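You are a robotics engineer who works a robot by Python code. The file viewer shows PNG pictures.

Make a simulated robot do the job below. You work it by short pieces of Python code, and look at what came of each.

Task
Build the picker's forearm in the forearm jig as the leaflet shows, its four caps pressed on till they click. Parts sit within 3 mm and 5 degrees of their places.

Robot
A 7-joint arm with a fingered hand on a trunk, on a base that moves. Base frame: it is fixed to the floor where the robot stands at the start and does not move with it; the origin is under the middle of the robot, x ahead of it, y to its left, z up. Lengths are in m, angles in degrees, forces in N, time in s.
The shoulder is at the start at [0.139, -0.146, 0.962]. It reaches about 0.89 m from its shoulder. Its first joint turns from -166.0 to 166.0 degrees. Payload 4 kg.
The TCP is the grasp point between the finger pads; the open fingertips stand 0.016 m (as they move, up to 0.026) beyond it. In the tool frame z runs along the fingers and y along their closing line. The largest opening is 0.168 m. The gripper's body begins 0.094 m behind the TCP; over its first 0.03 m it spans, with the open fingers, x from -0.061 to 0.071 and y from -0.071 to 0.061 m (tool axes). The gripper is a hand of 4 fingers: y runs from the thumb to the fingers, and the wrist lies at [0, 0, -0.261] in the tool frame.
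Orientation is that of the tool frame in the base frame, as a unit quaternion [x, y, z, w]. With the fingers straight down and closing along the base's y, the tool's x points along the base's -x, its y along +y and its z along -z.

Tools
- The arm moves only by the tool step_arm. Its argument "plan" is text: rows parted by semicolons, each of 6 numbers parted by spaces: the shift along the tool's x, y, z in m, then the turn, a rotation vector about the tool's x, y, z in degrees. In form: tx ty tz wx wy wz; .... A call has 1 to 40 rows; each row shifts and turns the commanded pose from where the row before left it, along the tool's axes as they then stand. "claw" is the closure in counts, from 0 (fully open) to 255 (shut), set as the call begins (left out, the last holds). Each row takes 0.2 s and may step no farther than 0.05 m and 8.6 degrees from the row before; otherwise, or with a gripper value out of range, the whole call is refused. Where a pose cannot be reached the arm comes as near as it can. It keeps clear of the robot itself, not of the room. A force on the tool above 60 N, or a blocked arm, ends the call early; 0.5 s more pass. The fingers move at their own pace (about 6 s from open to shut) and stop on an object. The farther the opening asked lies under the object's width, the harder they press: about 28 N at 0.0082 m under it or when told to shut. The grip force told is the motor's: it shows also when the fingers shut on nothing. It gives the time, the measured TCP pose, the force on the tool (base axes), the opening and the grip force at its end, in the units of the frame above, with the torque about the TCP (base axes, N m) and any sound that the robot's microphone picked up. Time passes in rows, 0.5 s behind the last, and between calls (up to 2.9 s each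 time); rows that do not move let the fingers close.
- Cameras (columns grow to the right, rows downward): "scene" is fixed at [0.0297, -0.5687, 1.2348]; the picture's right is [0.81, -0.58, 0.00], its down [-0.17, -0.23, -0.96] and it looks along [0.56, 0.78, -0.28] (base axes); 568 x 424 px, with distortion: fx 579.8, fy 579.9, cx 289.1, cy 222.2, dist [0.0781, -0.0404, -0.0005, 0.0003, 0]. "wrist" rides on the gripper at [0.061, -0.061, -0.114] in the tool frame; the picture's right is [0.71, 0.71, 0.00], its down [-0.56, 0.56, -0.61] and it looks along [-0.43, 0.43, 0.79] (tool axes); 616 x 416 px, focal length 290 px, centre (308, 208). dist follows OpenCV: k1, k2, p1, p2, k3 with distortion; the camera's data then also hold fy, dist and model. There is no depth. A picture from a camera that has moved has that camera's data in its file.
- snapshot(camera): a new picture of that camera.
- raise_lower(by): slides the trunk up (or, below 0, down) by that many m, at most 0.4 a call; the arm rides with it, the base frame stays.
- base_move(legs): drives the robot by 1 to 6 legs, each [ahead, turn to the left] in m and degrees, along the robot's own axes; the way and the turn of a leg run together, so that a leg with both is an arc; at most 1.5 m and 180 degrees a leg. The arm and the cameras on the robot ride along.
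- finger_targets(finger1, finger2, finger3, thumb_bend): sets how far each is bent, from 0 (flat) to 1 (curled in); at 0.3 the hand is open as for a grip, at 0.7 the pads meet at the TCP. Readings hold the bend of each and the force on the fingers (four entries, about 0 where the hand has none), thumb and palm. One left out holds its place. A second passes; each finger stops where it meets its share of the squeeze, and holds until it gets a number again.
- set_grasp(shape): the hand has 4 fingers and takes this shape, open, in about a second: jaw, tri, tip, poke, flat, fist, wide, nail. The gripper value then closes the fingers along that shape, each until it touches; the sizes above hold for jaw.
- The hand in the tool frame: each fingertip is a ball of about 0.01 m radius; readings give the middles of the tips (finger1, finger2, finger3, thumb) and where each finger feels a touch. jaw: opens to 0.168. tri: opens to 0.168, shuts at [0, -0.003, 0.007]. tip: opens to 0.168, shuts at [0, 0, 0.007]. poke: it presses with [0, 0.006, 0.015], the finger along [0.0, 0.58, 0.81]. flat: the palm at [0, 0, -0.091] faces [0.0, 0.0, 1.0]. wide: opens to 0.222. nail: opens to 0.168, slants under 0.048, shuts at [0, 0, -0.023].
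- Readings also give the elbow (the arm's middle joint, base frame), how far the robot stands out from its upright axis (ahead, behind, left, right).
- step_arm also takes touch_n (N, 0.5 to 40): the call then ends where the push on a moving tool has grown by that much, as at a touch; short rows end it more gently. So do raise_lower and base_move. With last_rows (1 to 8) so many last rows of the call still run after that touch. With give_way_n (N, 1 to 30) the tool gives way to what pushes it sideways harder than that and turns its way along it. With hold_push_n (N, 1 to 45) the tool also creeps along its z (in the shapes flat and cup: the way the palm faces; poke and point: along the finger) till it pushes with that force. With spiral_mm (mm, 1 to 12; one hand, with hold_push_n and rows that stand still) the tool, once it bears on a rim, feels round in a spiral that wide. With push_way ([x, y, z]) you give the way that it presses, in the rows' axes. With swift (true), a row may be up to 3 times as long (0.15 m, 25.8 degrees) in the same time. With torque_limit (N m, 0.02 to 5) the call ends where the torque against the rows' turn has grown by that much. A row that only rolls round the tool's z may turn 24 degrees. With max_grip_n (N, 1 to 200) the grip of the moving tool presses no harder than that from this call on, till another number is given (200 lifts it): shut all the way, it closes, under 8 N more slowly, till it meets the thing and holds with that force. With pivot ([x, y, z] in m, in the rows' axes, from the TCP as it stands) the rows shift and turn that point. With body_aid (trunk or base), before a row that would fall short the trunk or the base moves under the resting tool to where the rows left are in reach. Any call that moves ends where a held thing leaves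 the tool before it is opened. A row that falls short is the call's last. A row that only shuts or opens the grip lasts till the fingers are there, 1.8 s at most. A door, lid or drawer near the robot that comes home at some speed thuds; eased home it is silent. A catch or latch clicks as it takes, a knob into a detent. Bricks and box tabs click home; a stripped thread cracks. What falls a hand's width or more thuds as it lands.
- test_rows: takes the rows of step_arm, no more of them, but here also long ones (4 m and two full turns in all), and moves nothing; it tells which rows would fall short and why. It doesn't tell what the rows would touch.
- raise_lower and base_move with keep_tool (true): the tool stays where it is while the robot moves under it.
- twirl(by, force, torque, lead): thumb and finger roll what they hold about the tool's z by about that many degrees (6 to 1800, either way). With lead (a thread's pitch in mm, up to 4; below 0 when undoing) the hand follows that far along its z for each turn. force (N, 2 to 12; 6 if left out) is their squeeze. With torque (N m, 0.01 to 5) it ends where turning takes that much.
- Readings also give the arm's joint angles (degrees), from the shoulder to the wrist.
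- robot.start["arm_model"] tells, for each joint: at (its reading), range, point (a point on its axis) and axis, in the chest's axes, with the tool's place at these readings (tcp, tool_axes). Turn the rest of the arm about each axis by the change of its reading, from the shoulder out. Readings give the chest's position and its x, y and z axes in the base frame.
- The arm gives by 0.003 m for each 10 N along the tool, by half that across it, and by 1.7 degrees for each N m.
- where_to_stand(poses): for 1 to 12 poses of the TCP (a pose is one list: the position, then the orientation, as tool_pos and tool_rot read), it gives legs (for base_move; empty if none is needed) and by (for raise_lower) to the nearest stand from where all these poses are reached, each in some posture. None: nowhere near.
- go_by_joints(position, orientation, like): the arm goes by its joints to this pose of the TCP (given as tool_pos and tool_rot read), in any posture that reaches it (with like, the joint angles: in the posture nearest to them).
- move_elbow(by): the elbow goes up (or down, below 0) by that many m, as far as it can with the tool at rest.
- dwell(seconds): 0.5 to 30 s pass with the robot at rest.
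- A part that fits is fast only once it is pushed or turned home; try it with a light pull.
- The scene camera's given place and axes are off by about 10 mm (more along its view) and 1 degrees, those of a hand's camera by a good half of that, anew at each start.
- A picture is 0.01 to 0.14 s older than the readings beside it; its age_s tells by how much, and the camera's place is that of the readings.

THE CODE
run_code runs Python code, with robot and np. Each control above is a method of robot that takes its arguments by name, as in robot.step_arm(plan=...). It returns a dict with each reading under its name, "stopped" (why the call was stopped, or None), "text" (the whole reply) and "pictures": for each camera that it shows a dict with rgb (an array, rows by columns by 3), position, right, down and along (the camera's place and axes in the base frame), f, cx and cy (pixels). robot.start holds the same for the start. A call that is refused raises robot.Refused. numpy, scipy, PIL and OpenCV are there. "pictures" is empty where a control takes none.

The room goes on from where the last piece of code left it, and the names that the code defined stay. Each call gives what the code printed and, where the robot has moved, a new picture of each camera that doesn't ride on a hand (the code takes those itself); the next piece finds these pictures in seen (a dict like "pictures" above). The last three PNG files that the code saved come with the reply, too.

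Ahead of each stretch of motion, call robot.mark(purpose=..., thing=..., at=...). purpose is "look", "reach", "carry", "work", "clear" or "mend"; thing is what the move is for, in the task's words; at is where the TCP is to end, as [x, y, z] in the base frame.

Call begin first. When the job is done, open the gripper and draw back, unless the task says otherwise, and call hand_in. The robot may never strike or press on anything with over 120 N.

Request:
begin()

```text
The code runs in /workdir/runs/start0.
t: 0.0
tool_pos: [0.3569, -0.1491, 1.1634]
tool_rot: [-0.001, 1.0, 0.0, 0.0]
ft_force: [-0.8, 0.0, -0.3]
moment: [0.01, 0.01, 0.0]
finger_gap: 0.1678
grip_force: 0.1
shape: jaw
bend: [0.3, 0.3, 0.3, 0.3]
finger forces: [0.0, 0.0, 0.1, 0.0, 0.0, 0.0]
fingertips: [[0.0935, -0.0005, 0.0065], [-0.0001, 0.0932, 0.0068], [-0.0929, -0.0001, 0.0076], [0.0004, -0.0923, 0.0074]]
joint angles: [61.7, -60.6, -17.4, 89.5, 0.0, 107.8, -91.1]
elbow: [0.0947, -0.1455, 1.3045]
trunk travel left (down, up): [-0.526, 0.064]
robot x, y, heading: [0.0016, 0.0023, 0.1]
stands out: [0.461, 0.255, 0.267, 0.267]
chest position: [-0.0005, -0.0003, 1.0416]
chest axes: [[1.0, 0.0, 0.0], [0.0, 1.0, 0.0], [0.0, 0.0, 1.0]]
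at 0 s; pictures: scene
```

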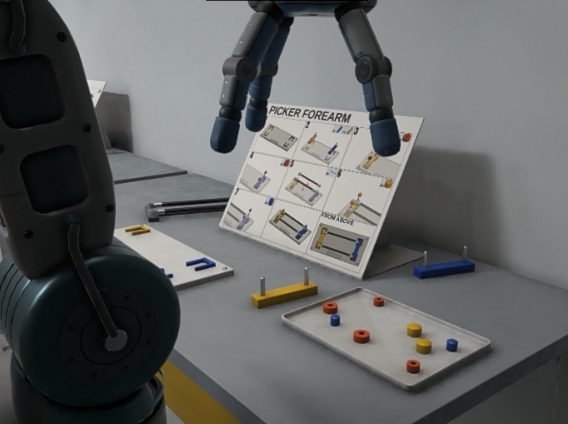

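```python
from PIL import Image
import cv2
print(robot.start.keys())
print(robot.start['arm_model'])
def save(p,name,scale=2,crop=None):
    im=p['rgb']
    if crop: im=im[crop[1]:crop[3],crop[0]:crop[2]]
    im=cv2.resize(im,None,fx=scale,fy=scale,interpolation=cv2.INTER_CUBIC)
    Image.fromarray(im).save(name)
s=robot.snapshot(camera='scene'); w=robot.snapshot(camera='wrist')
print(s['text']);print(w['text'])
S0=s['pictures']['scene'];W0=w['pictures']['wrist']
print({k:v for k,v in S0.items() if k!='rgb'})
print({k:v for k,v in W0.items() if k!='rgb'})
save(S0,'s0.png',2);save(W0,'w0.png',2);save(S0,'leaf.png',5,(210,95,430,290))
```

```text
dict_keys(['stopped', 'text', 't', 'tool_pos', 'tool_rot', 'ft_force', 'moment', 'finger_gap', 'grip_force', 'shape', 'bend', 'finger forces', 'fingertips', 'joint angles', 'elbow', 'trunk travel left (down, up)', 'robot x, y, heading', 'stands out', 'chest position', 'chest axes', 'pictures', 'arm_model'])
{'at': [61.73, -60.63, -17.36, 89.52, -0.04, 107.84, -91.07], 'range': [[-164.0, 164.0], [-135.0, 135.0], [-84.0, 118.0], [2.0, 147.0], [-84.0, 84.0], [-115.0, 115.0], [-172.0, 172.0]], 'point': [[0.06, 0.0, -0.1597], [0.1386, -0.1462, -0.0797], [0.1386, -0.1462, 0.0001], [0.0947, -0.1453, 0.2611], [0.285, -0.149, 0.3602], [0.3563, -0.1503, 0.3831], [0.3563, -0.1503, 0.3131]], 'axis': [[0.0, 0.0, -1.0], [0.0, 0.0, -1.0], [0.0192, 0.9998, 0.0], [0.0192, 0.9998, 0.0], [0.3064, -0.0059, -0.9519], [0.0186, 0.9998, -0.0002], [0.0001, -0.0002, -1.0]], 'slides': [False, False, False, False, False, False, False], 'tcp': [0.3563, -0.1504, 0.1223], 'tool_axes': [[-1.0, 0.0, -0.0001], [0.0, 1.0, -0.0002], [0.0001, -0.0002, -1.0]]}
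taken
taken
{'position': array([ 0.0297, -0.5687,  1.2348]), 'right': array([ 0.8125, -0.583 ,  0.    ]), 'down': array([-0.165 , -0.2299, -0.9591]), 'along': array([ 0.5592,  0.7793, -0.2829]), 'f': 579.8, 'cx': 289.1, 'cy': 222.2, 'fy': 579.9, 'dist': array([ 0.0781, -0.0404, -0.0005,  0.0003,  0.    ]), 'model': 'radial', 'age_s': 0.05}
{'position': array([ 0.2959, -0.2102,  1.2767]), 'right': array([-0.7079,  0.7063, -0.001 ]), 'down': array([0.5563, 0.5583, 0.6155]), 'along': array([ 0.4353,  0.4351, -0.7881]), 'f': 289.5, 'cx': 308.0, 'cy': 208.0, 'age_s': 0.034}
at 0 s; pictures: s0.png, w0.png, leaf.png
```

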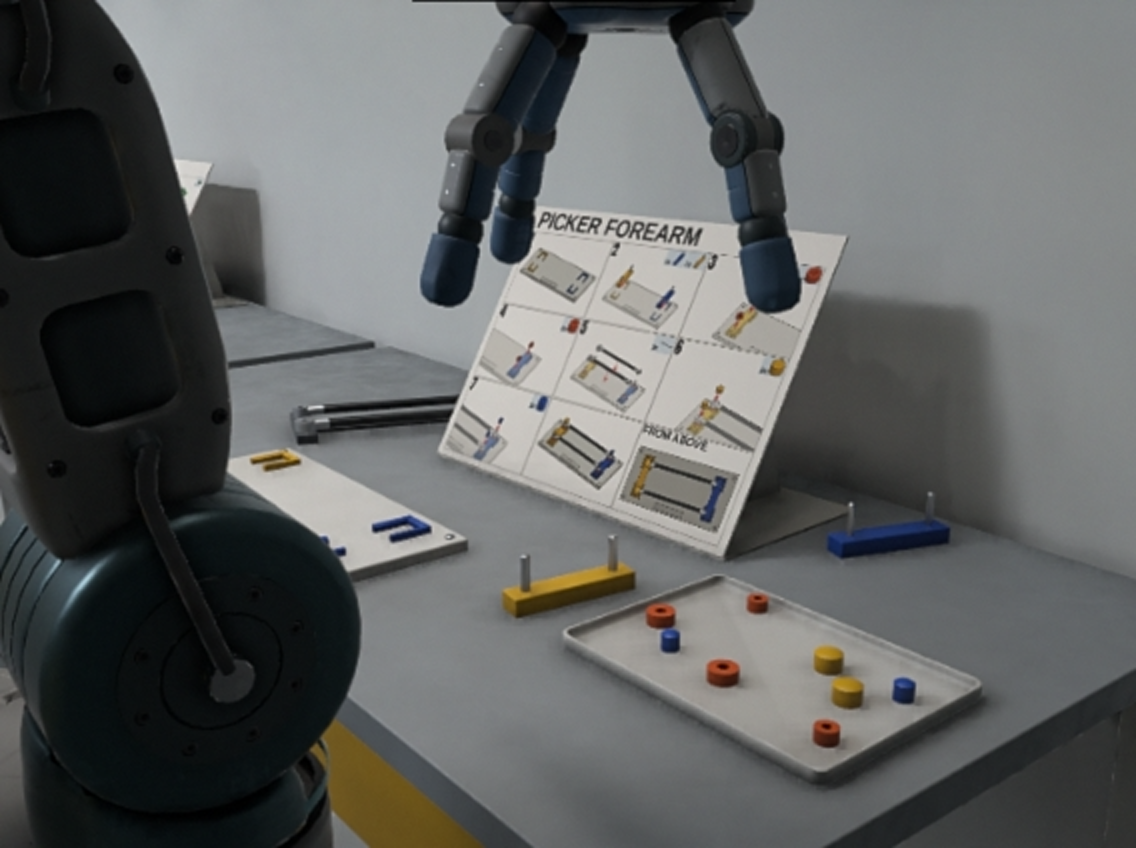

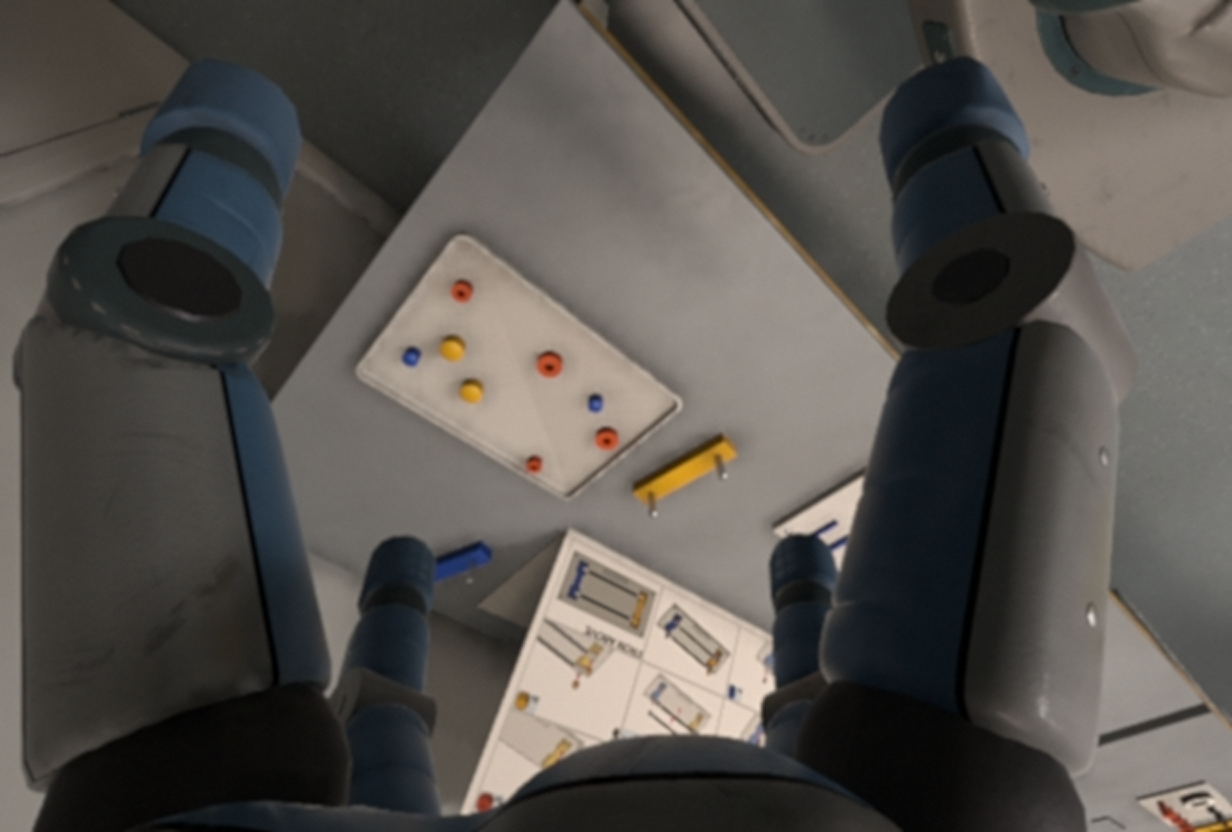

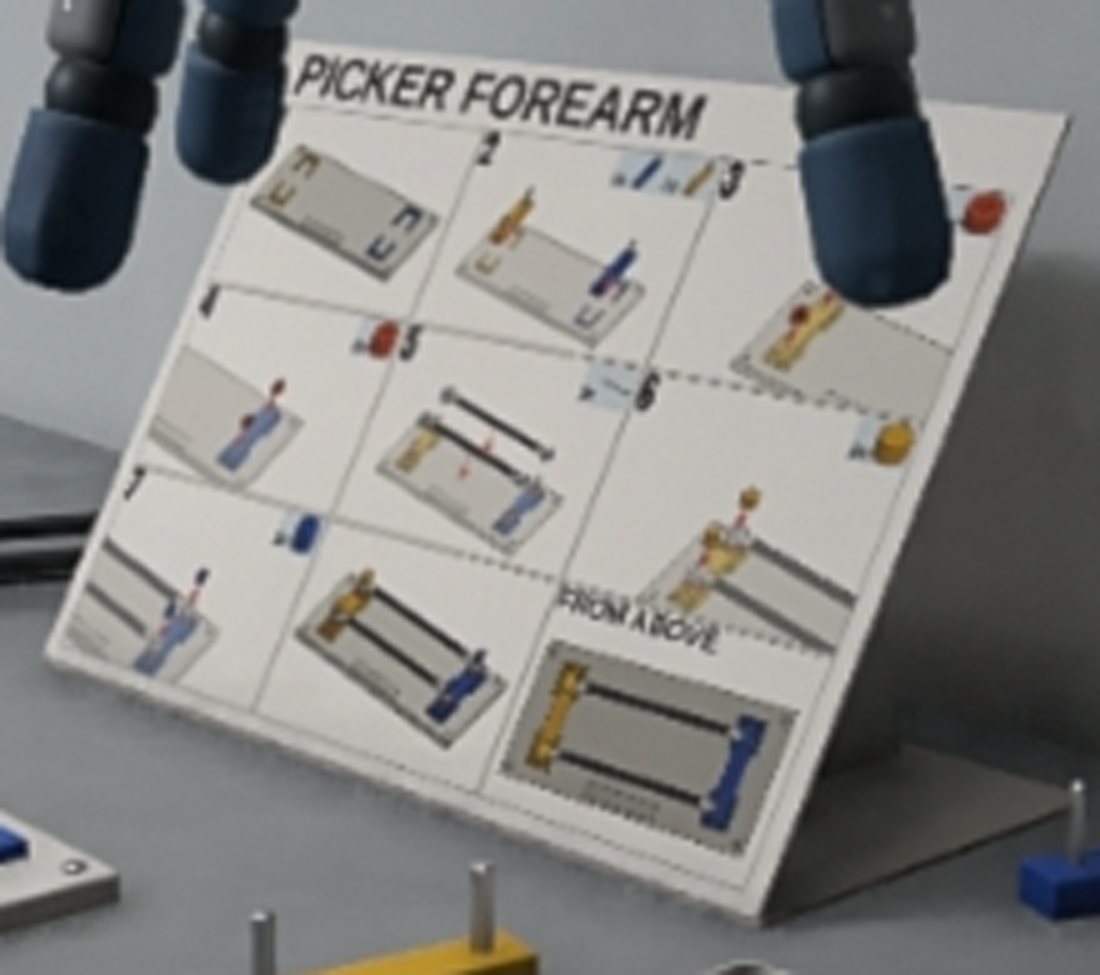

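```python
from scipy.spatial.transform import Rotation as Rot
def ray(p,u,v):
    if 'dist' in p:
        K=np.array([[p['f'],0,p['cx']],[0,p['fy'],p['cy']],[0,0,1]])
        x,y=cv2.undistortPoints(np.array([[[u,v]]],float),K,np.array(p['dist']))[0,0]
    else:
        x=(u-p['cx'])/p['f'];y=(v-p['cy'])/p['f']
    d=np.array(p['right'])*x+np.array(p['down'])*y+np.array(p['along'])
    return np.array(p['position'],float),d/np.linalg.norm(d)
def onz(p,u,v,z):
    o,d=ray(p,u,v);return o+d*(z-o[2])/d[2]
def tri(obs):
    A=np.zeros((3,3));b=np.zeros(3);R=[]
    for p,u,v in obs:
        o,d=ray(p,u,v);M=np.eye(3)-np.outer(d,d);A+=M;b+=M@o;R.append((o,M))
    X=np.linalg.solve(A,b)
    return X,[round(float(np.linalg.norm(M@(X-o))),4) for o,M in R]
def proj(p,X):
    X=np.atleast_2d(X)-np.array(p['position'])
    x=X@np.array(p['right']);y=X@np.array(p['down']);z=X@np.array(p['along'])
    x=x/z;y=y/z
    if 'dist' in p:
        k1,k2,p1,p2,k3=p['dist'];r2=x*x+y*y;c=1+k1*r2+k2*r2*r2+k3*r2**3
        x,y=x*c+2*p1*x*y+p2*(r2+2*x*x),y*c+p1*(r2+2*y*y)+2*p2*x*y
    return np.stack([x*p['f']+p['cx'],y*p.get('fy',p['f'])+p['cy']],1)
np.set_printoptions(precision=4,suppress=True,linewidth=160)
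pairs={'redL1':((660,611),(607,438)),'redL2':((723,667),(549,364)),'redS1':((757,598),(534,464)),'redS2':((826,727),(461,291)),
'blue1':((670,633),(596,403)),'blue2':((904,683),(411,356)),'yel1':((829,652),(471,391)),'yel2':((848,685),(452,348)),
'ypin1':((524,556),(724,476)),'ypin2':((613,537),(654,513)),'bpin1':((851,504),(469,580)),'leafcorner':((723,558),(570,530)),'jigcorner':((467,541),(775,526))}
for k,(a,b) in pairs.items():
    print(k,*tri([(S0,a[0]/2-.25,a[1]/2-.25),(W0,b[0]/2-.25,b[1]/2-.25)]))
def stack(cam,n=8):
    ps=[robot.snapshot(camera=cam)['pictures'][cam] for i in range(n)]
    p=dict(ps[-1]);p['rgb']=np.mean([q['rgb'].astype(float) for q in ps],0).round().astype(np.uint8);return p
S0=stack('scene');W0=stack('wrist')
save(S0,'a.png',6,(100,180,260,300));save(S0,'b.png',4,(240,230,510,400))
```

```text
redL1 [0.5319 0.0212 0.8826] [0.0054, 0.0054]
redL2 [ 0.5112 -0.0665  0.8812] [0.0042, 0.0042]
redS1 [ 0.5995 -0.0069  0.8861] [0.0045, 0.0045]
redS2 [ 0.5105 -0.1549  0.8797] [0.0031, 0.0031]
blue1 [ 0.5104 -0.0141  0.8849] [0.0044, 0.0044]
blue2 [ 0.5829 -0.1512  0.8847] [0.0021, 0.0021]
yel1 [ 0.5751 -0.0972  0.8863] [0.0029, 0.0029]
yel2 [ 0.5539 -0.1321  0.8838] [0.0025, 0.0025]
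ypin1 [0.4745 0.1107 0.9082] [0.0063, 0.0063]
ypin2 [0.5476 0.098  0.9119] [0.0055, 0.0055]
bpin1 [0.7372 0.0295 0.9216] [0.0043, 0.0043]
leafcorner [0.6523 0.0854 0.875 ] [0.0054, 0.0054]
jigcorner [0.4973 0.2333 0.8758] [0.0075, 0.0075]
at 0 s; pictures: a.png, b.png
```

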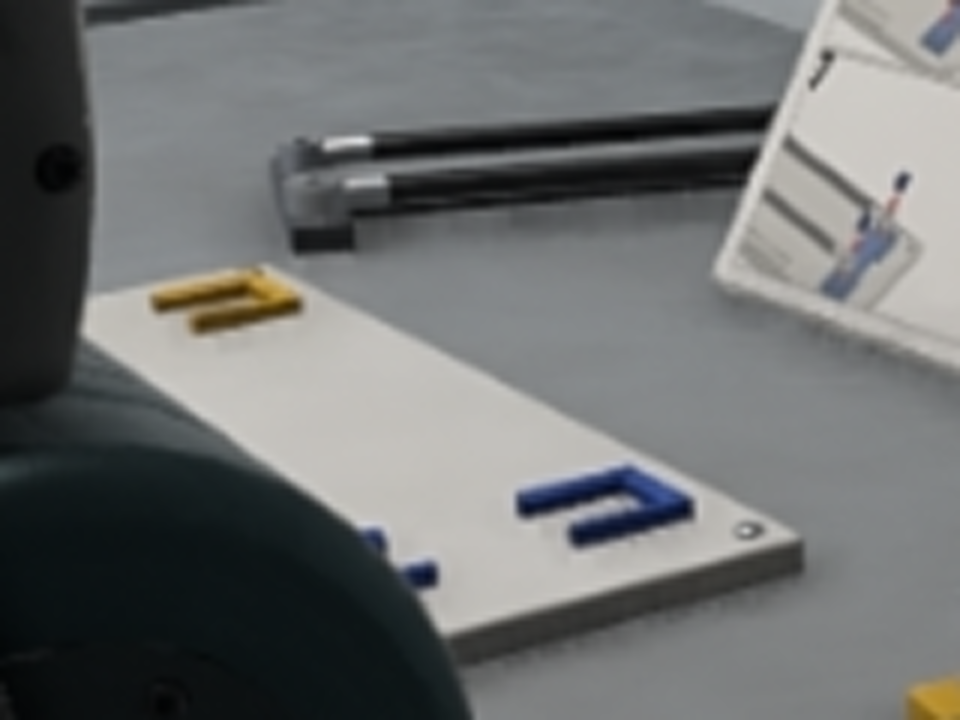

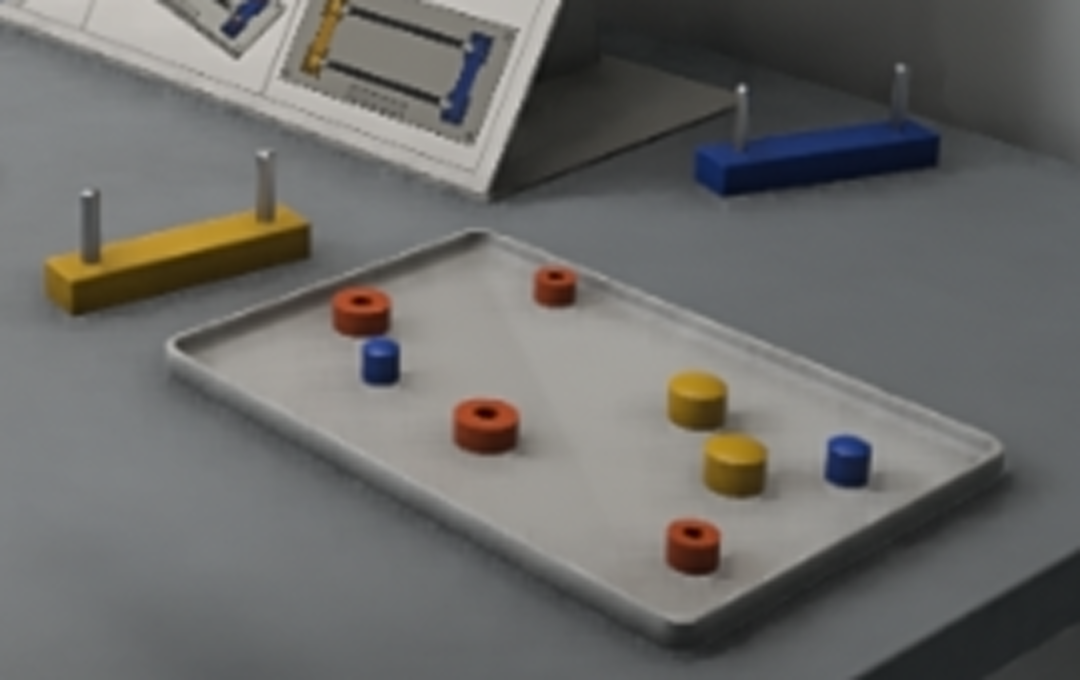

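```python
def topdown(p,z,x0,x1,y0,y1,res,name=None,grid=0.05):
    # picture: up=+x, left=+y
    xs=np.arange(x1,x0,-res);ys=np.arange(y1,y0,-res)
    Y,X=np.meshgrid(ys,xs)
    P=np.stack([X.ravel(),Y.ravel(),np.full(X.size,z)],1)
    uv=proj(p,P).astype(np.float32)
    zz=(P-np.array(p['position']))@np.array(p['along'])
    dd=np.linalg.norm(P-np.array(p['position']),axis=1)
    uv[zz/dd<(0.8 if 'dist' in p else 0.1)]=-10
    im=cv2.remap(p['rgb'],uv[:,0].reshape(X.shape),uv[:,1].reshape(X.shape),cv2.INTER_CUBIC)
    if grid:
        ov=im.copy()
        for gx in np.arange(np.ceil(x0/grid)*grid,x1,grid):
            r=int(round((x1-gx)/res));cv2.line(ov,(0,r),(im.shape[1],r),(0,255,0),1)
        for gy in np.arange(np.ceil(y0/grid)*grid,y1,grid):
            c=int(round((y1-gy)/res));cv2.line(ov,(c,0),(c,im.shape[0]),(0,255,0),1)
        im=cv2.addWeighted(ov,0.25,im,0.75,0)
        for gx in np.arange(np.ceil(x0/grid)*grid,x1,grid):
            r=int(round((x1-gx)/res));cv2.putText(im,'%.3f'%gx,(2,r-2),0,0.4,(0,255,255),1)
        for gy in np.arange(np.ceil(y0/grid)*grid,y1,grid):
            c=int(round((y1-gy)/res));cv2.putText(im,'%.3f'%gy,(c+2,12),0,0.4,(0,255,255),1)
    if name: Image.fromarray(im).save(name)
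    return im
topdown(S0,0.87,0.2,1.0,-0.35,0.9,0.001,'a.png',0.1);topdown(W0,0.87,0.2,1.0,-0.35,0.9,0.001,'b.png',0.1)
print(onz(S0,150,212,0.885),onz(S0,228,208,0.885),onz(S0,424,118,1.08))
```

```text
[0.5134 0.644  0.885 ] [0.6738 0.5724 0.885 ] [1.1052 0.381  1.08  ]
at 0 s; pictures: a.png, b.png
```

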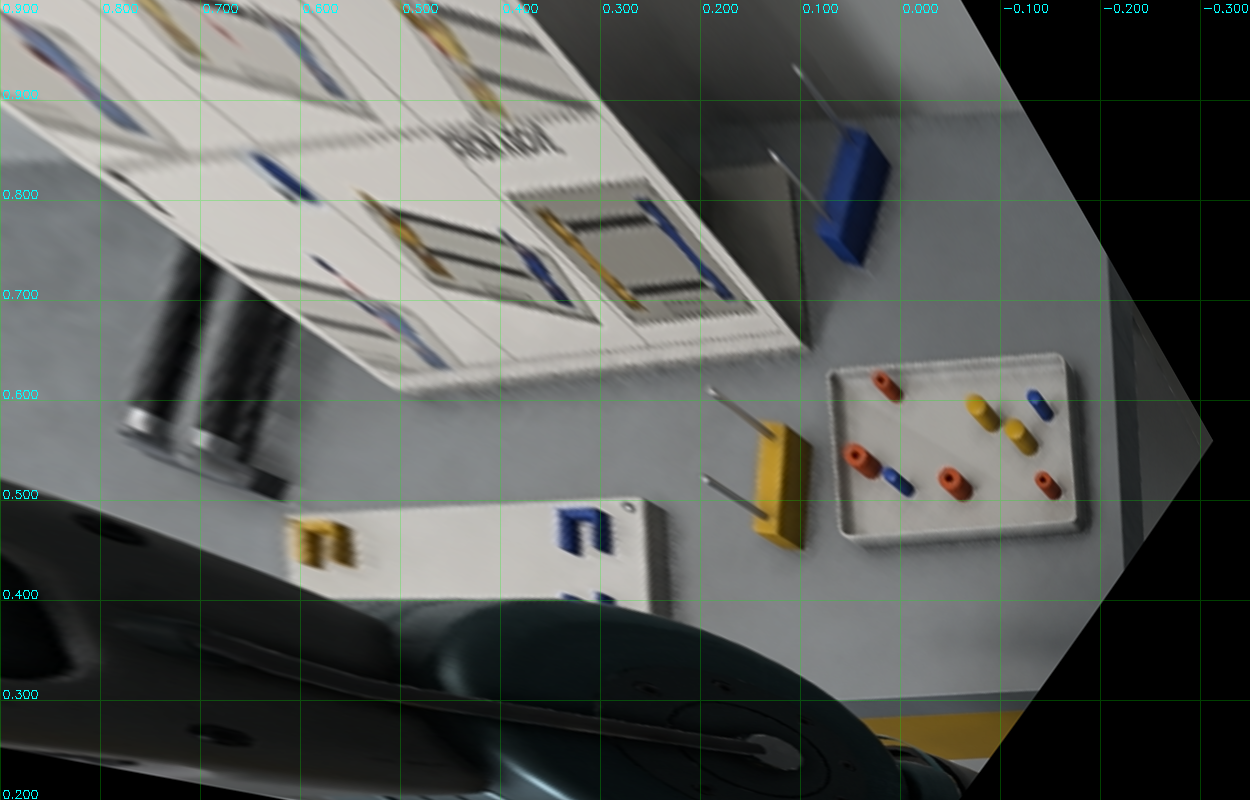

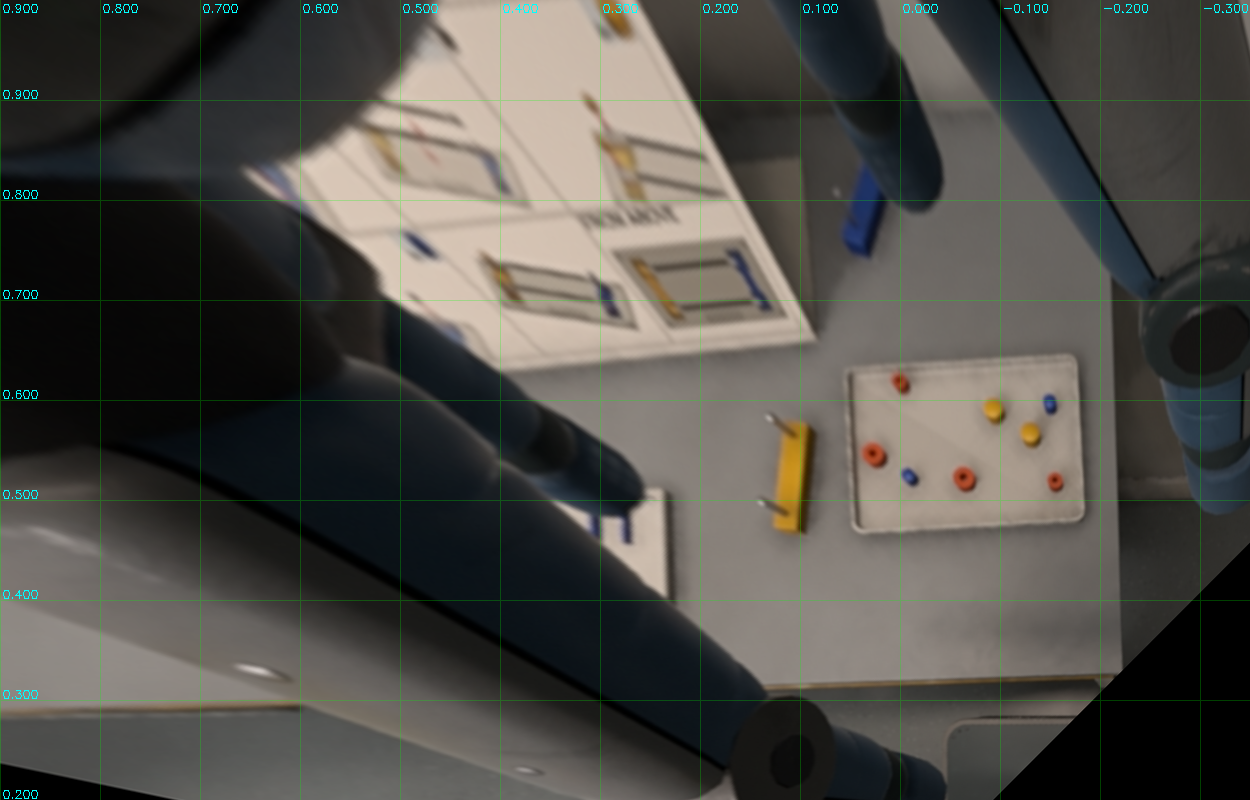

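```python
def Rdown(yaw,tilt=None):
    R=Rot.from_euler('z',yaw,degrees=True)*Rot.from_quat([0,1,0,0])
    if tilt is not None: R=Rot.from_rotvec(tilt,degrees=True)*R
    return R
def pose(p,yaw): return list(map(float,p))+list(map(float,Rdown(yaw).as_quat()))
for name,ps in {'blue':[pose([0.78,0.02,0.88],-15)],'jigY':[pose([0.42,0.53,0.89],0),pose([0.46,0.53,0.98],0)],'rods':[pose([0.64,0.62,0.89],-20),pose([0.64,0.66,0.89],-20)],
 'allbutblue':[pose([0.64,0.62,0.89],-20),pose([0.64,0.66,0.89],-20),pose([0.58,-0.15,0.88],0),pose([0.42,0.28,0.89],0),pose([0.42,0.53,0.89],0)],
 'all':[pose([0.78,0.02,0.88],-15),pose([0.64,0.62,0.89],-20),pose([0.58,-0.15,0.88],0),pose([0.42,0.28,0.89],0),pose([0.42,0.53,0.89],0)]}.items():
    print(name,robot.where_to_stand(poses=ps)['text'])
g=dict(W0);g['rgb']=(255*(W0['rgb']/255.)**0.6).astype(np.uint8);save(g,'a.png',4,(270,0,616,220))
g=dict(S0);g['rgb']=(255*(S0['rgb']/255.)**0.5).astype(np.uint8);save(g,'b.png',2)
print(tri([(S0,423.5,117.5),(W0,228,416)]))
```

```text
blue legs: [[0.0, 26.6], [0.3354, 0.0], [0.0, -26.6]]
by: -0.2
jigY legs: [[0.0, 78.7], [0.3824, 0.0], [0.0, -78.7]]
by: 0.0
rods legs: [[0.0, 82.9], [0.6047, 0.0], [0.0, -82.9]]
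by: 0.0
allbutblue legs: [[0.0, 45.0], [0.2121, 0.0], [0.0, 45.0]]
by: 0.0
all legs: [[0.0, 63.4], [0.1677, 0.0], [0.0, -3.4]]
by: 0.0
(array([0.7407, 0.0636, 1.1305]), [0.0035, 0.0035])
at 0 s; pictures: scene, a.png, b.png
```

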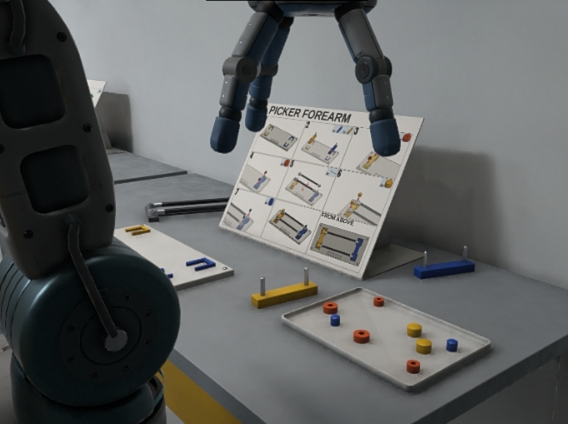

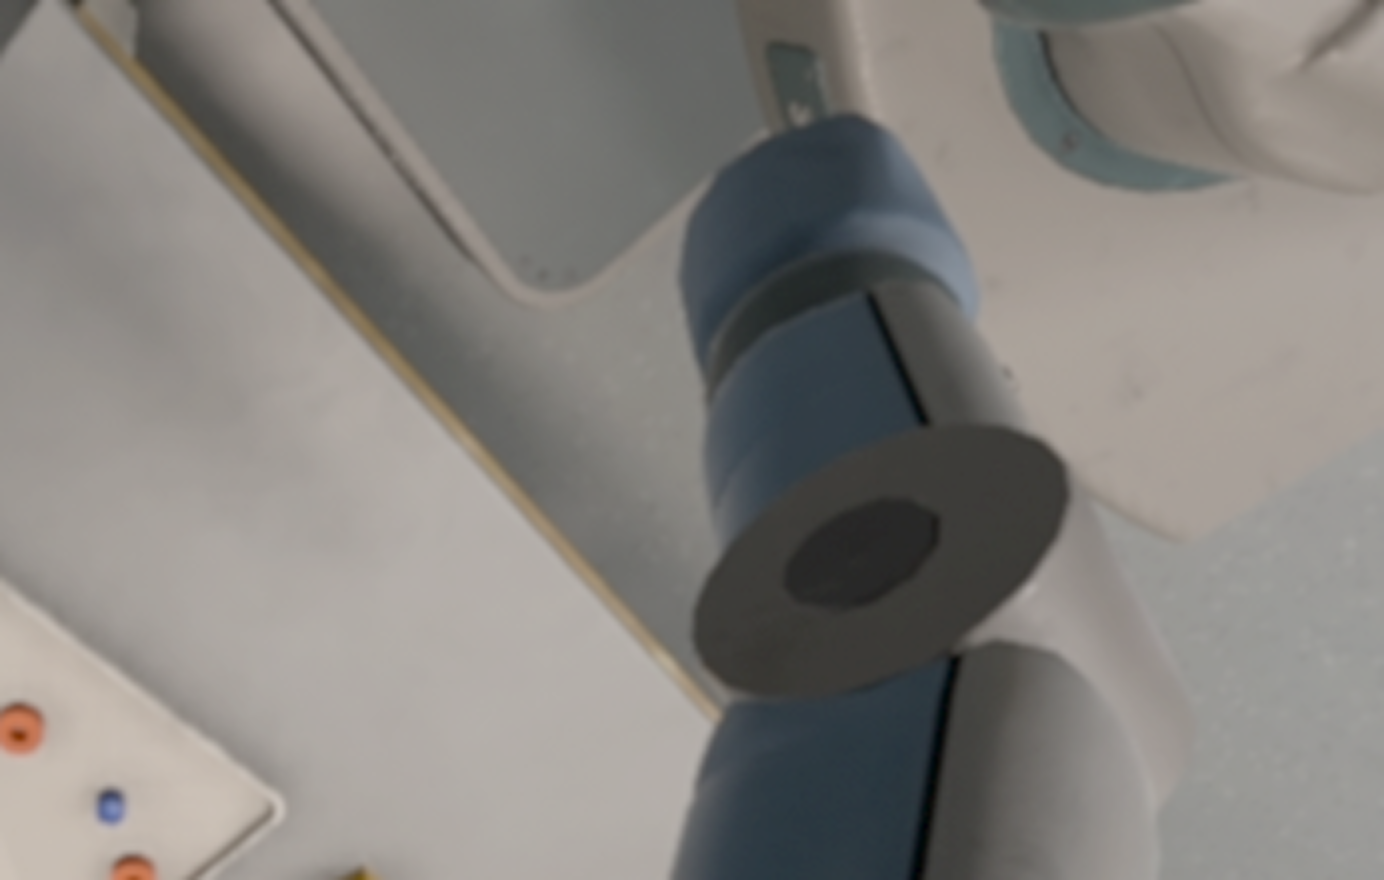

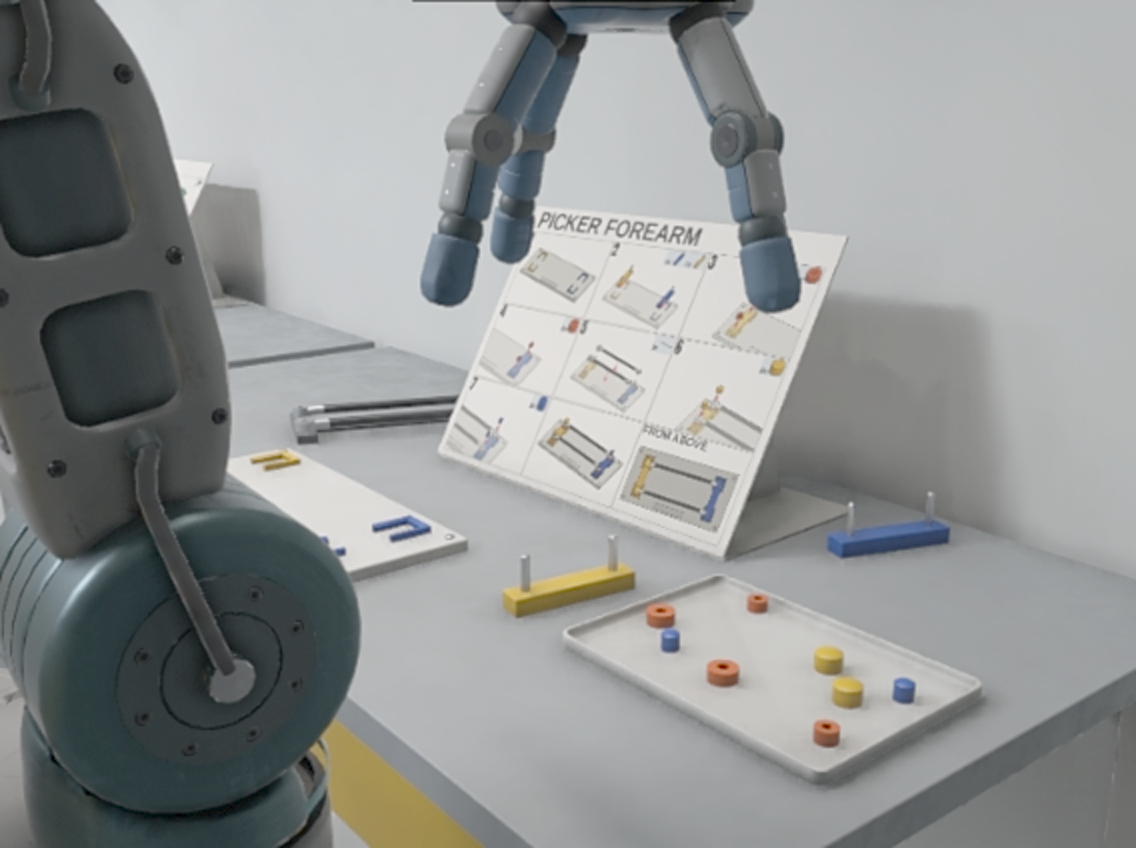

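```python
from scipy.spatial.transform import Slerp
import pickle
ST={'r':robot.start,'cp':np.array(robot.start['tool_pos'],float),'cR':Rdown(0)}
PICS={'W0':W0,'S0':S0}
W0['tp']=np.array(robot.start['tool_pos']);W0['tq']=np.array(robot.start['tool_rot']);W0['tips']=np.array(robot.start['fingertips']);W0['cp']=ST['cp'].copy();W0['cq']=ST['cR'].as_quat()
def cur():
    r=ST['r'];return np.array(r['tool_pos'],float),Rot.from_quat(r['tool_rot'])
def brief(r):
    R=Rot.from_quat(r['tool_rot'])*Rdown(0).inv()
    print('t',r['t'],'stop:',r['stopped'],'pos',r['tool_pos'],'ypr',R.as_euler('zyx',degrees=True).round(2),'F',r['ft_force'],'M',r['moment'],'gap',r['finger_gap'],'grip',r['grip_force'])
    known={'stopped','text','t','tool_pos','tool_rot','ft_force','moment','finger_gap','grip_force','shape','bend','finger forces','fingertips','joint angles','elbow','trunk travel left (down, up)','robot x, y, heading','stands out','chest position','chest axes','pictures'}
    for k in r:
        if k not in known: print('   ',k,':',r[k])
def upd(r,full=False):
    ST['r']=r
    if full: print(r['text'])
    else: brief(r)
    return r
def rows_from(poses,p0,R0):
    out=[]
    for p,R in poses:
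        d=R0.inv().apply(p-p0);w=(R0.inv()*R).as_rotvec(degrees=True)
        out.append(' '.join('%.5f'%x for x in d)+' '+' '.join('%.3f'%x for x in w));p0,R0=p,R
    return out
def path(p0,R0,pts,R1,step=0.035,astep=6.5,blend=0.04,ease=True,rot_span=(0,1),nmin=1):
    P=[np.array(p0,float)]+[np.array(p,float) for p in pts]
    D=[P[0]]
    for i in range(1,len(P)-1):
        a,b,c=P[i-1],P[i],P[i+1];la=np.linalg.norm(a-b);lc=np.linalg.norm(c-b)
        s=b+(a-b)*min(blend/la,0.5);e=b+(c-b)*min(blend/lc,0.5)
        for t in np.linspace(0,1,12): D.append((1-t)**2*s+2*t*(1-t)*b+t*t*e)
    D.append(P[-1]);D=np.array(D)
    s=np.r_[0,np.cumsum(np.linalg.norm(np.diff(D,axis=0),axis=1)+1e-9)];L=s[-1]
    ang=np.degrees((R0.inv()*R1).magnitude())/(rot_span[1]-rot_span[0])
    m=max(L/step,ang/astep,1e-3)
    n=max(nmin,int(np.ceil(m)))
    while True:
        k=np.arange(n);wt=np.minimum(1,np.minimum(k+1,n-k)/3.) if ease else np.ones(n)
        if wt.sum()>=m-1e-6 or m<0.34: break
        n+=1
    u=np.cumsum(wt)/wt.sum()
    sl=Slerp([0,1],Rot.concatenate([R0,R1]))
    return [(np.array([np.interp(x*L,s,D[:,j]) for j in range(3)]),sl(float(np.clip((x-rot_span[0])/(rot_span[1]-rot_span[0]),0,1)))) for x in u]
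def go(pts,R1=None,step=0.035,astep=6.5,blend=0.04,ease=True,rot_span=(0,1),hold=0,test=False,frm='meas',full=False,nmin=1,**kw):
    p0,R0=cur() if frm=='meas' else (ST['cp'],ST['cR'])
    if R1 is None: R1=ST['cR']
    pts=np.atleast_2d(np.array(pts,float))
    rows=rows_from(path(p0,R0,pts,R1,step,astep,blend,ease,rot_span,nmin),p0,R0)+['0 0 0 0 0 0']*hold
    if test:
        t=robot.test_rows(plan='; '.join(rows))['text'];print(len(rows),'rows:',t);return t
    r=robot.step_arm(plan='; '.join(rows),**kw)
    ST['cp']=pts[-1].copy();ST['cR']=R1
    upd(r,full)
    if r['stopped']: ST['cp']=np.array(r['tool_pos'],float)
    return r
def shot(name,n=6,cam='wrist'):
    p=stack(cam,n);r=ST['r']
    p['tp']=np.array(r['tool_pos']);p['tq']=np.array(r['tool_rot']);p['tips']=np.array(r['fingertips']);p['cp']=ST['cp'].copy();p['cq']=ST['cR'].as_quat();p['r']={k:v for k,v in r.items() if k!='pictures'}
    PICS[name]=p;return p
go([[0.44,-0.01,1.09],[0.515,0.10,0.99],[0.515,0.10,0.885]],Rdown(-9),test=True)
go([[0.42,0.53,0.99],[0.42,0.53,0.89]],Rdown(2),test=True)
go([[0.78,0.02,0.95],[0.78,0.02,0.885]],Rdown(-15),test=True)
robot.mark(purpose='reach',thing='yellow bar',at=[0.515,0.10,0.885])
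upd(robot.set_grasp(shape='tip'),True)
r=go([0.44,-0.01,1.09],Rdown(-4),full=True)
W1=shot('W1');S1=shot('S1',cam='scene');save(W1,'a.png',2)
```

```text
15 rows: every row is in reach
fingertips at the last pose, as now bent (base frame): [[0.423, 0.113, 0.878], [0.53, 0.19, 0.878], [0.607, 0.083, 0.878], [0.5, 0.006, 0.878]]
25 rows: every row is in reach
fingertips at the last pose, as now bent (base frame): [[0.328, 0.525, 0.883], [0.418, 0.621, 0.883], [0.514, 0.531, 0.883], [0.424, 0.435, 0.883]]
19 rows: would fall short: row 16 (row 16: the arm can't take that pose from this posture; short by 0.029 m and 1.0 degrees; no clear posture reaches the last pose from here; it does with the base 0.1 m ahead and 0.0 to the left; it does with the tool turned by [7.0, -13.0, 0.0] degrees about the base axes; with body_aid the robot looks for a place from which the rows are in reach)
fingertips at the last pose, as now bent (base frame): [[0.69, 0.042, 0.878], [0.804, 0.108, 0.878], [0.869, -0.006, 0.878], [0.755, -0.072, 0.878]]
t: 0.9
tool_pos: [0.3569, -0.1491, 1.1634]
tool_rot: [-0.001, 1.0, 0.0, 0.0]
ft_force: [0.0, 0.4, 0.0]
moment: [-0.01, 0.02, -0.01]
finger_gap: 0.1678
grip_force: 0.1
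shape: tip
bend: [0.09, 0.3, 0.09, 0.3]
finger forces: [0.0, 0.1, 0.0, 0.1, 0.0, 0.0]
fingertips: [[0.1206, -0.0001, -0.0094], [-0.0001, 0.0932, 0.0068], [-0.1206, 0.0005, -0.0085], [0.0004, -0.0923, 0.0074]]
joint angles: [61.7, -60.6, -17.4, 89.5, 0.0, 107.8, -91.1]
elbow: [0.0947, -0.1455, 1.3045]
trunk travel left (down, up): [-0.526, 0.064]
robot x, y, heading: [0.0016, 0.0023, 0.1]
stands out: [0.489, 0.255, 0.267, 0.267]
chest position: [-0.0005, -0.0003, 1.0416]
chest axes: [[1.0, 0.0, 0.0], [0.0, 1.0, 0.0], [0.0, 0.0, 1.0]]
t: 3.0
tool_pos: [0.4394, -0.0122, 1.0893]
tool_rot: [0.035, 0.999, 0.001, -0.001]
ft_force: [0.8, -0.1, 0.4]
moment: [0.0, 0.0, 0.0]
finger_gap: 0.1678
grip_force: 0.0
shape: tip
bend: [0.04, 0.3, 0.04, 0.3]
finger forces: [0.1, 0.0, 0.1, 0.0, 0.1, 0.2]
fingertips: [[0.1243, 0.0, -0.0126], [-0.0001, 0.0932, 0.0068], [-0.124, 0.0004, -0.0129], [0.0004, -0.0923, 0.0074]]
joint angles: [42.9, -65.2, -9.5, 97.8, 3.4, 91.7, -67.0]
elbow: [0.1734, -0.1149, 1.3049]
joints allow a turn about the tool's z of: [250.0, -120.0]
trunk travel left (down, up): [-0.526, 0.064]
robot x, y, heading: [0.0016, 0.0023, 0.1]
stands out: [0.578, 0.255, 0.267, 0.267]
chest position: [-0.0004, -0.0002, 1.0416]
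chest axes: [[1.0, 0.0, -0.0002], [0.0, 1.0, -0.0001], [0.0002, 0.0001, 1.0]]
at 3 s; pictures: scene, a.png
```

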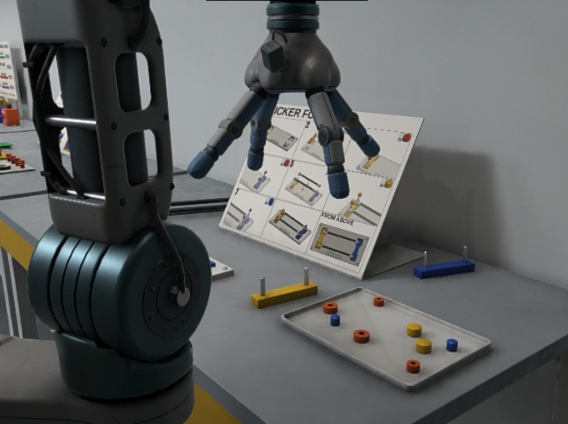

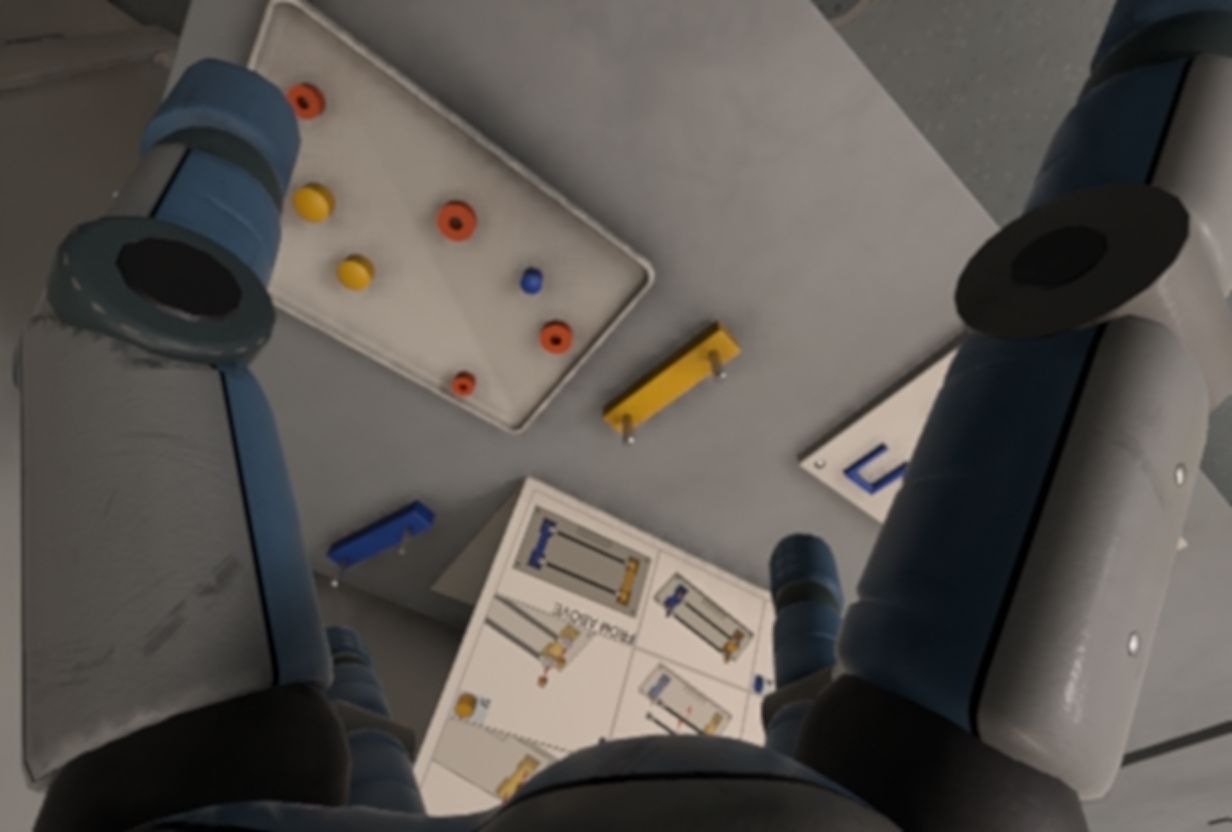

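```python
AM=robot.start['arm_model']
def fk(q,chest=None,axes=None):
    Rm=np.eye(3);t=np.zeros(3)
    for a,p,q0,qq in zip(AM['axis'],AM['point'],AM['at'],q):
        a=np.array(a)/np.linalg.norm(a);p=np.array(p);Ri=Rot.from_rotvec(a*np.radians(qq-q0)).as_matrix()
        t=Rm@(p-Ri@p)+t;Rm=Rm@Ri
    pos=Rm@np.array(AM['tcp'])+t;Rt=Rm@np.array(AM['tool_axes']).T
    if chest is not None:
        A=np.array(axes).T;pos=A@pos+np.array(chest);Rt=A@Rt
    return pos,Rot.from_matrix(Rt)
def fkr(r): return fk(r['joint angles'],r['chest position'],r['chest axes'])
print(fkr(robot.start)[0],fkr(r)[0])
h=lambda a:(a[0]/2-.25,a[1]/2-.25)
w1={'redL1':(556,339),'redL2':(456,222),'redS1':(463,385),'redS2':(304,102),'blue1':(531,282),'yel1':(353,273),'yel2':(311,203),'ypin1':(720,373),'ypin2':(629,439),'bpin1':(402,551),'leafcorner':(527,477),'jigcorner':(799,461)}
for k in w1:
    print(k,*tri([(W0,*h(pairs[k][1])),(W1,*h(w1[k]))]),*tri([(S0,*h(pairs[k][0])),(W1,*h(w1[k]))]))
im=W1['rgb'][230:416,200:400][::-1,::-1];Image.fromarray(cv2.resize(im,None,fx=6,fy=6,interpolation=cv2.INTER_CUBIC)).save('a.png')
save(W1,'b.png',8,(210,120,390,230))
```

```text
[ 0.356  -0.1507  1.1641] [ 0.4393 -0.0117  1.0898]
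redL1 [0.5526 0.0331 0.8575] [0.0005, 0.0005] [0.5376 0.0289 0.8789] [0.0049, 0.0049]
redL2 [ 0.5275 -0.0606  0.8589] [0.0002, 0.0002] [ 0.5166 -0.0594  0.8769] [0.0033, 0.0033]
redS1 [0.6254 0.0049 0.8597] [0.0004, 0.0004] [0.6061 0.0015 0.8817] [0.0034, 0.0034]
redS2 [ 0.5241 -0.1541  0.8607] [0.0002, 0.0002] [ 0.5158 -0.1491  0.8753] [0.0022, 0.0022]
blue1 [ 0.5279 -0.005   0.8618] [0.0006, 0.0006] [ 0.5161 -0.0067  0.881 ] [0.004, 0.004]
yel1 [ 0.5943 -0.0922  0.864 ] [0.0003, 0.0003] [ 0.5814 -0.0901  0.8815] [0.0018, 0.0018]
yel2 [ 0.5703 -0.1294  0.8635] [0.0003, 0.0003] [ 0.56   -0.1257  0.8791] [0.0016, 0.0016]
ypin1 [0.4824 0.1111 0.903 ] [0.0004, 0.0004] [0.4754 0.1116 0.908 ] [0.0066, 0.0066]
ypin2 [0.5618 0.1062 0.8987] [0.0, 0.0] [0.5494 0.1012 0.9112] [0.0051, 0.0051]
bpin1 [0.7813 0.0492 0.8905] [0.0004, 0.0004] [0.7451 0.0397 0.916 ] [0.0015, 0.0015]
leafcorner [0.6649 0.0895 0.8666] [0.0004, 0.0004] [0.6516 0.0865 0.8754] [0.0045, 0.0045]
jigcorner [0.5194 0.2602 0.8454] [0.0012, 0.0012] [0.503  0.2409 0.872 ] [0.0086, 0.0086]
at 3 s; pictures: a.png, b.png
```

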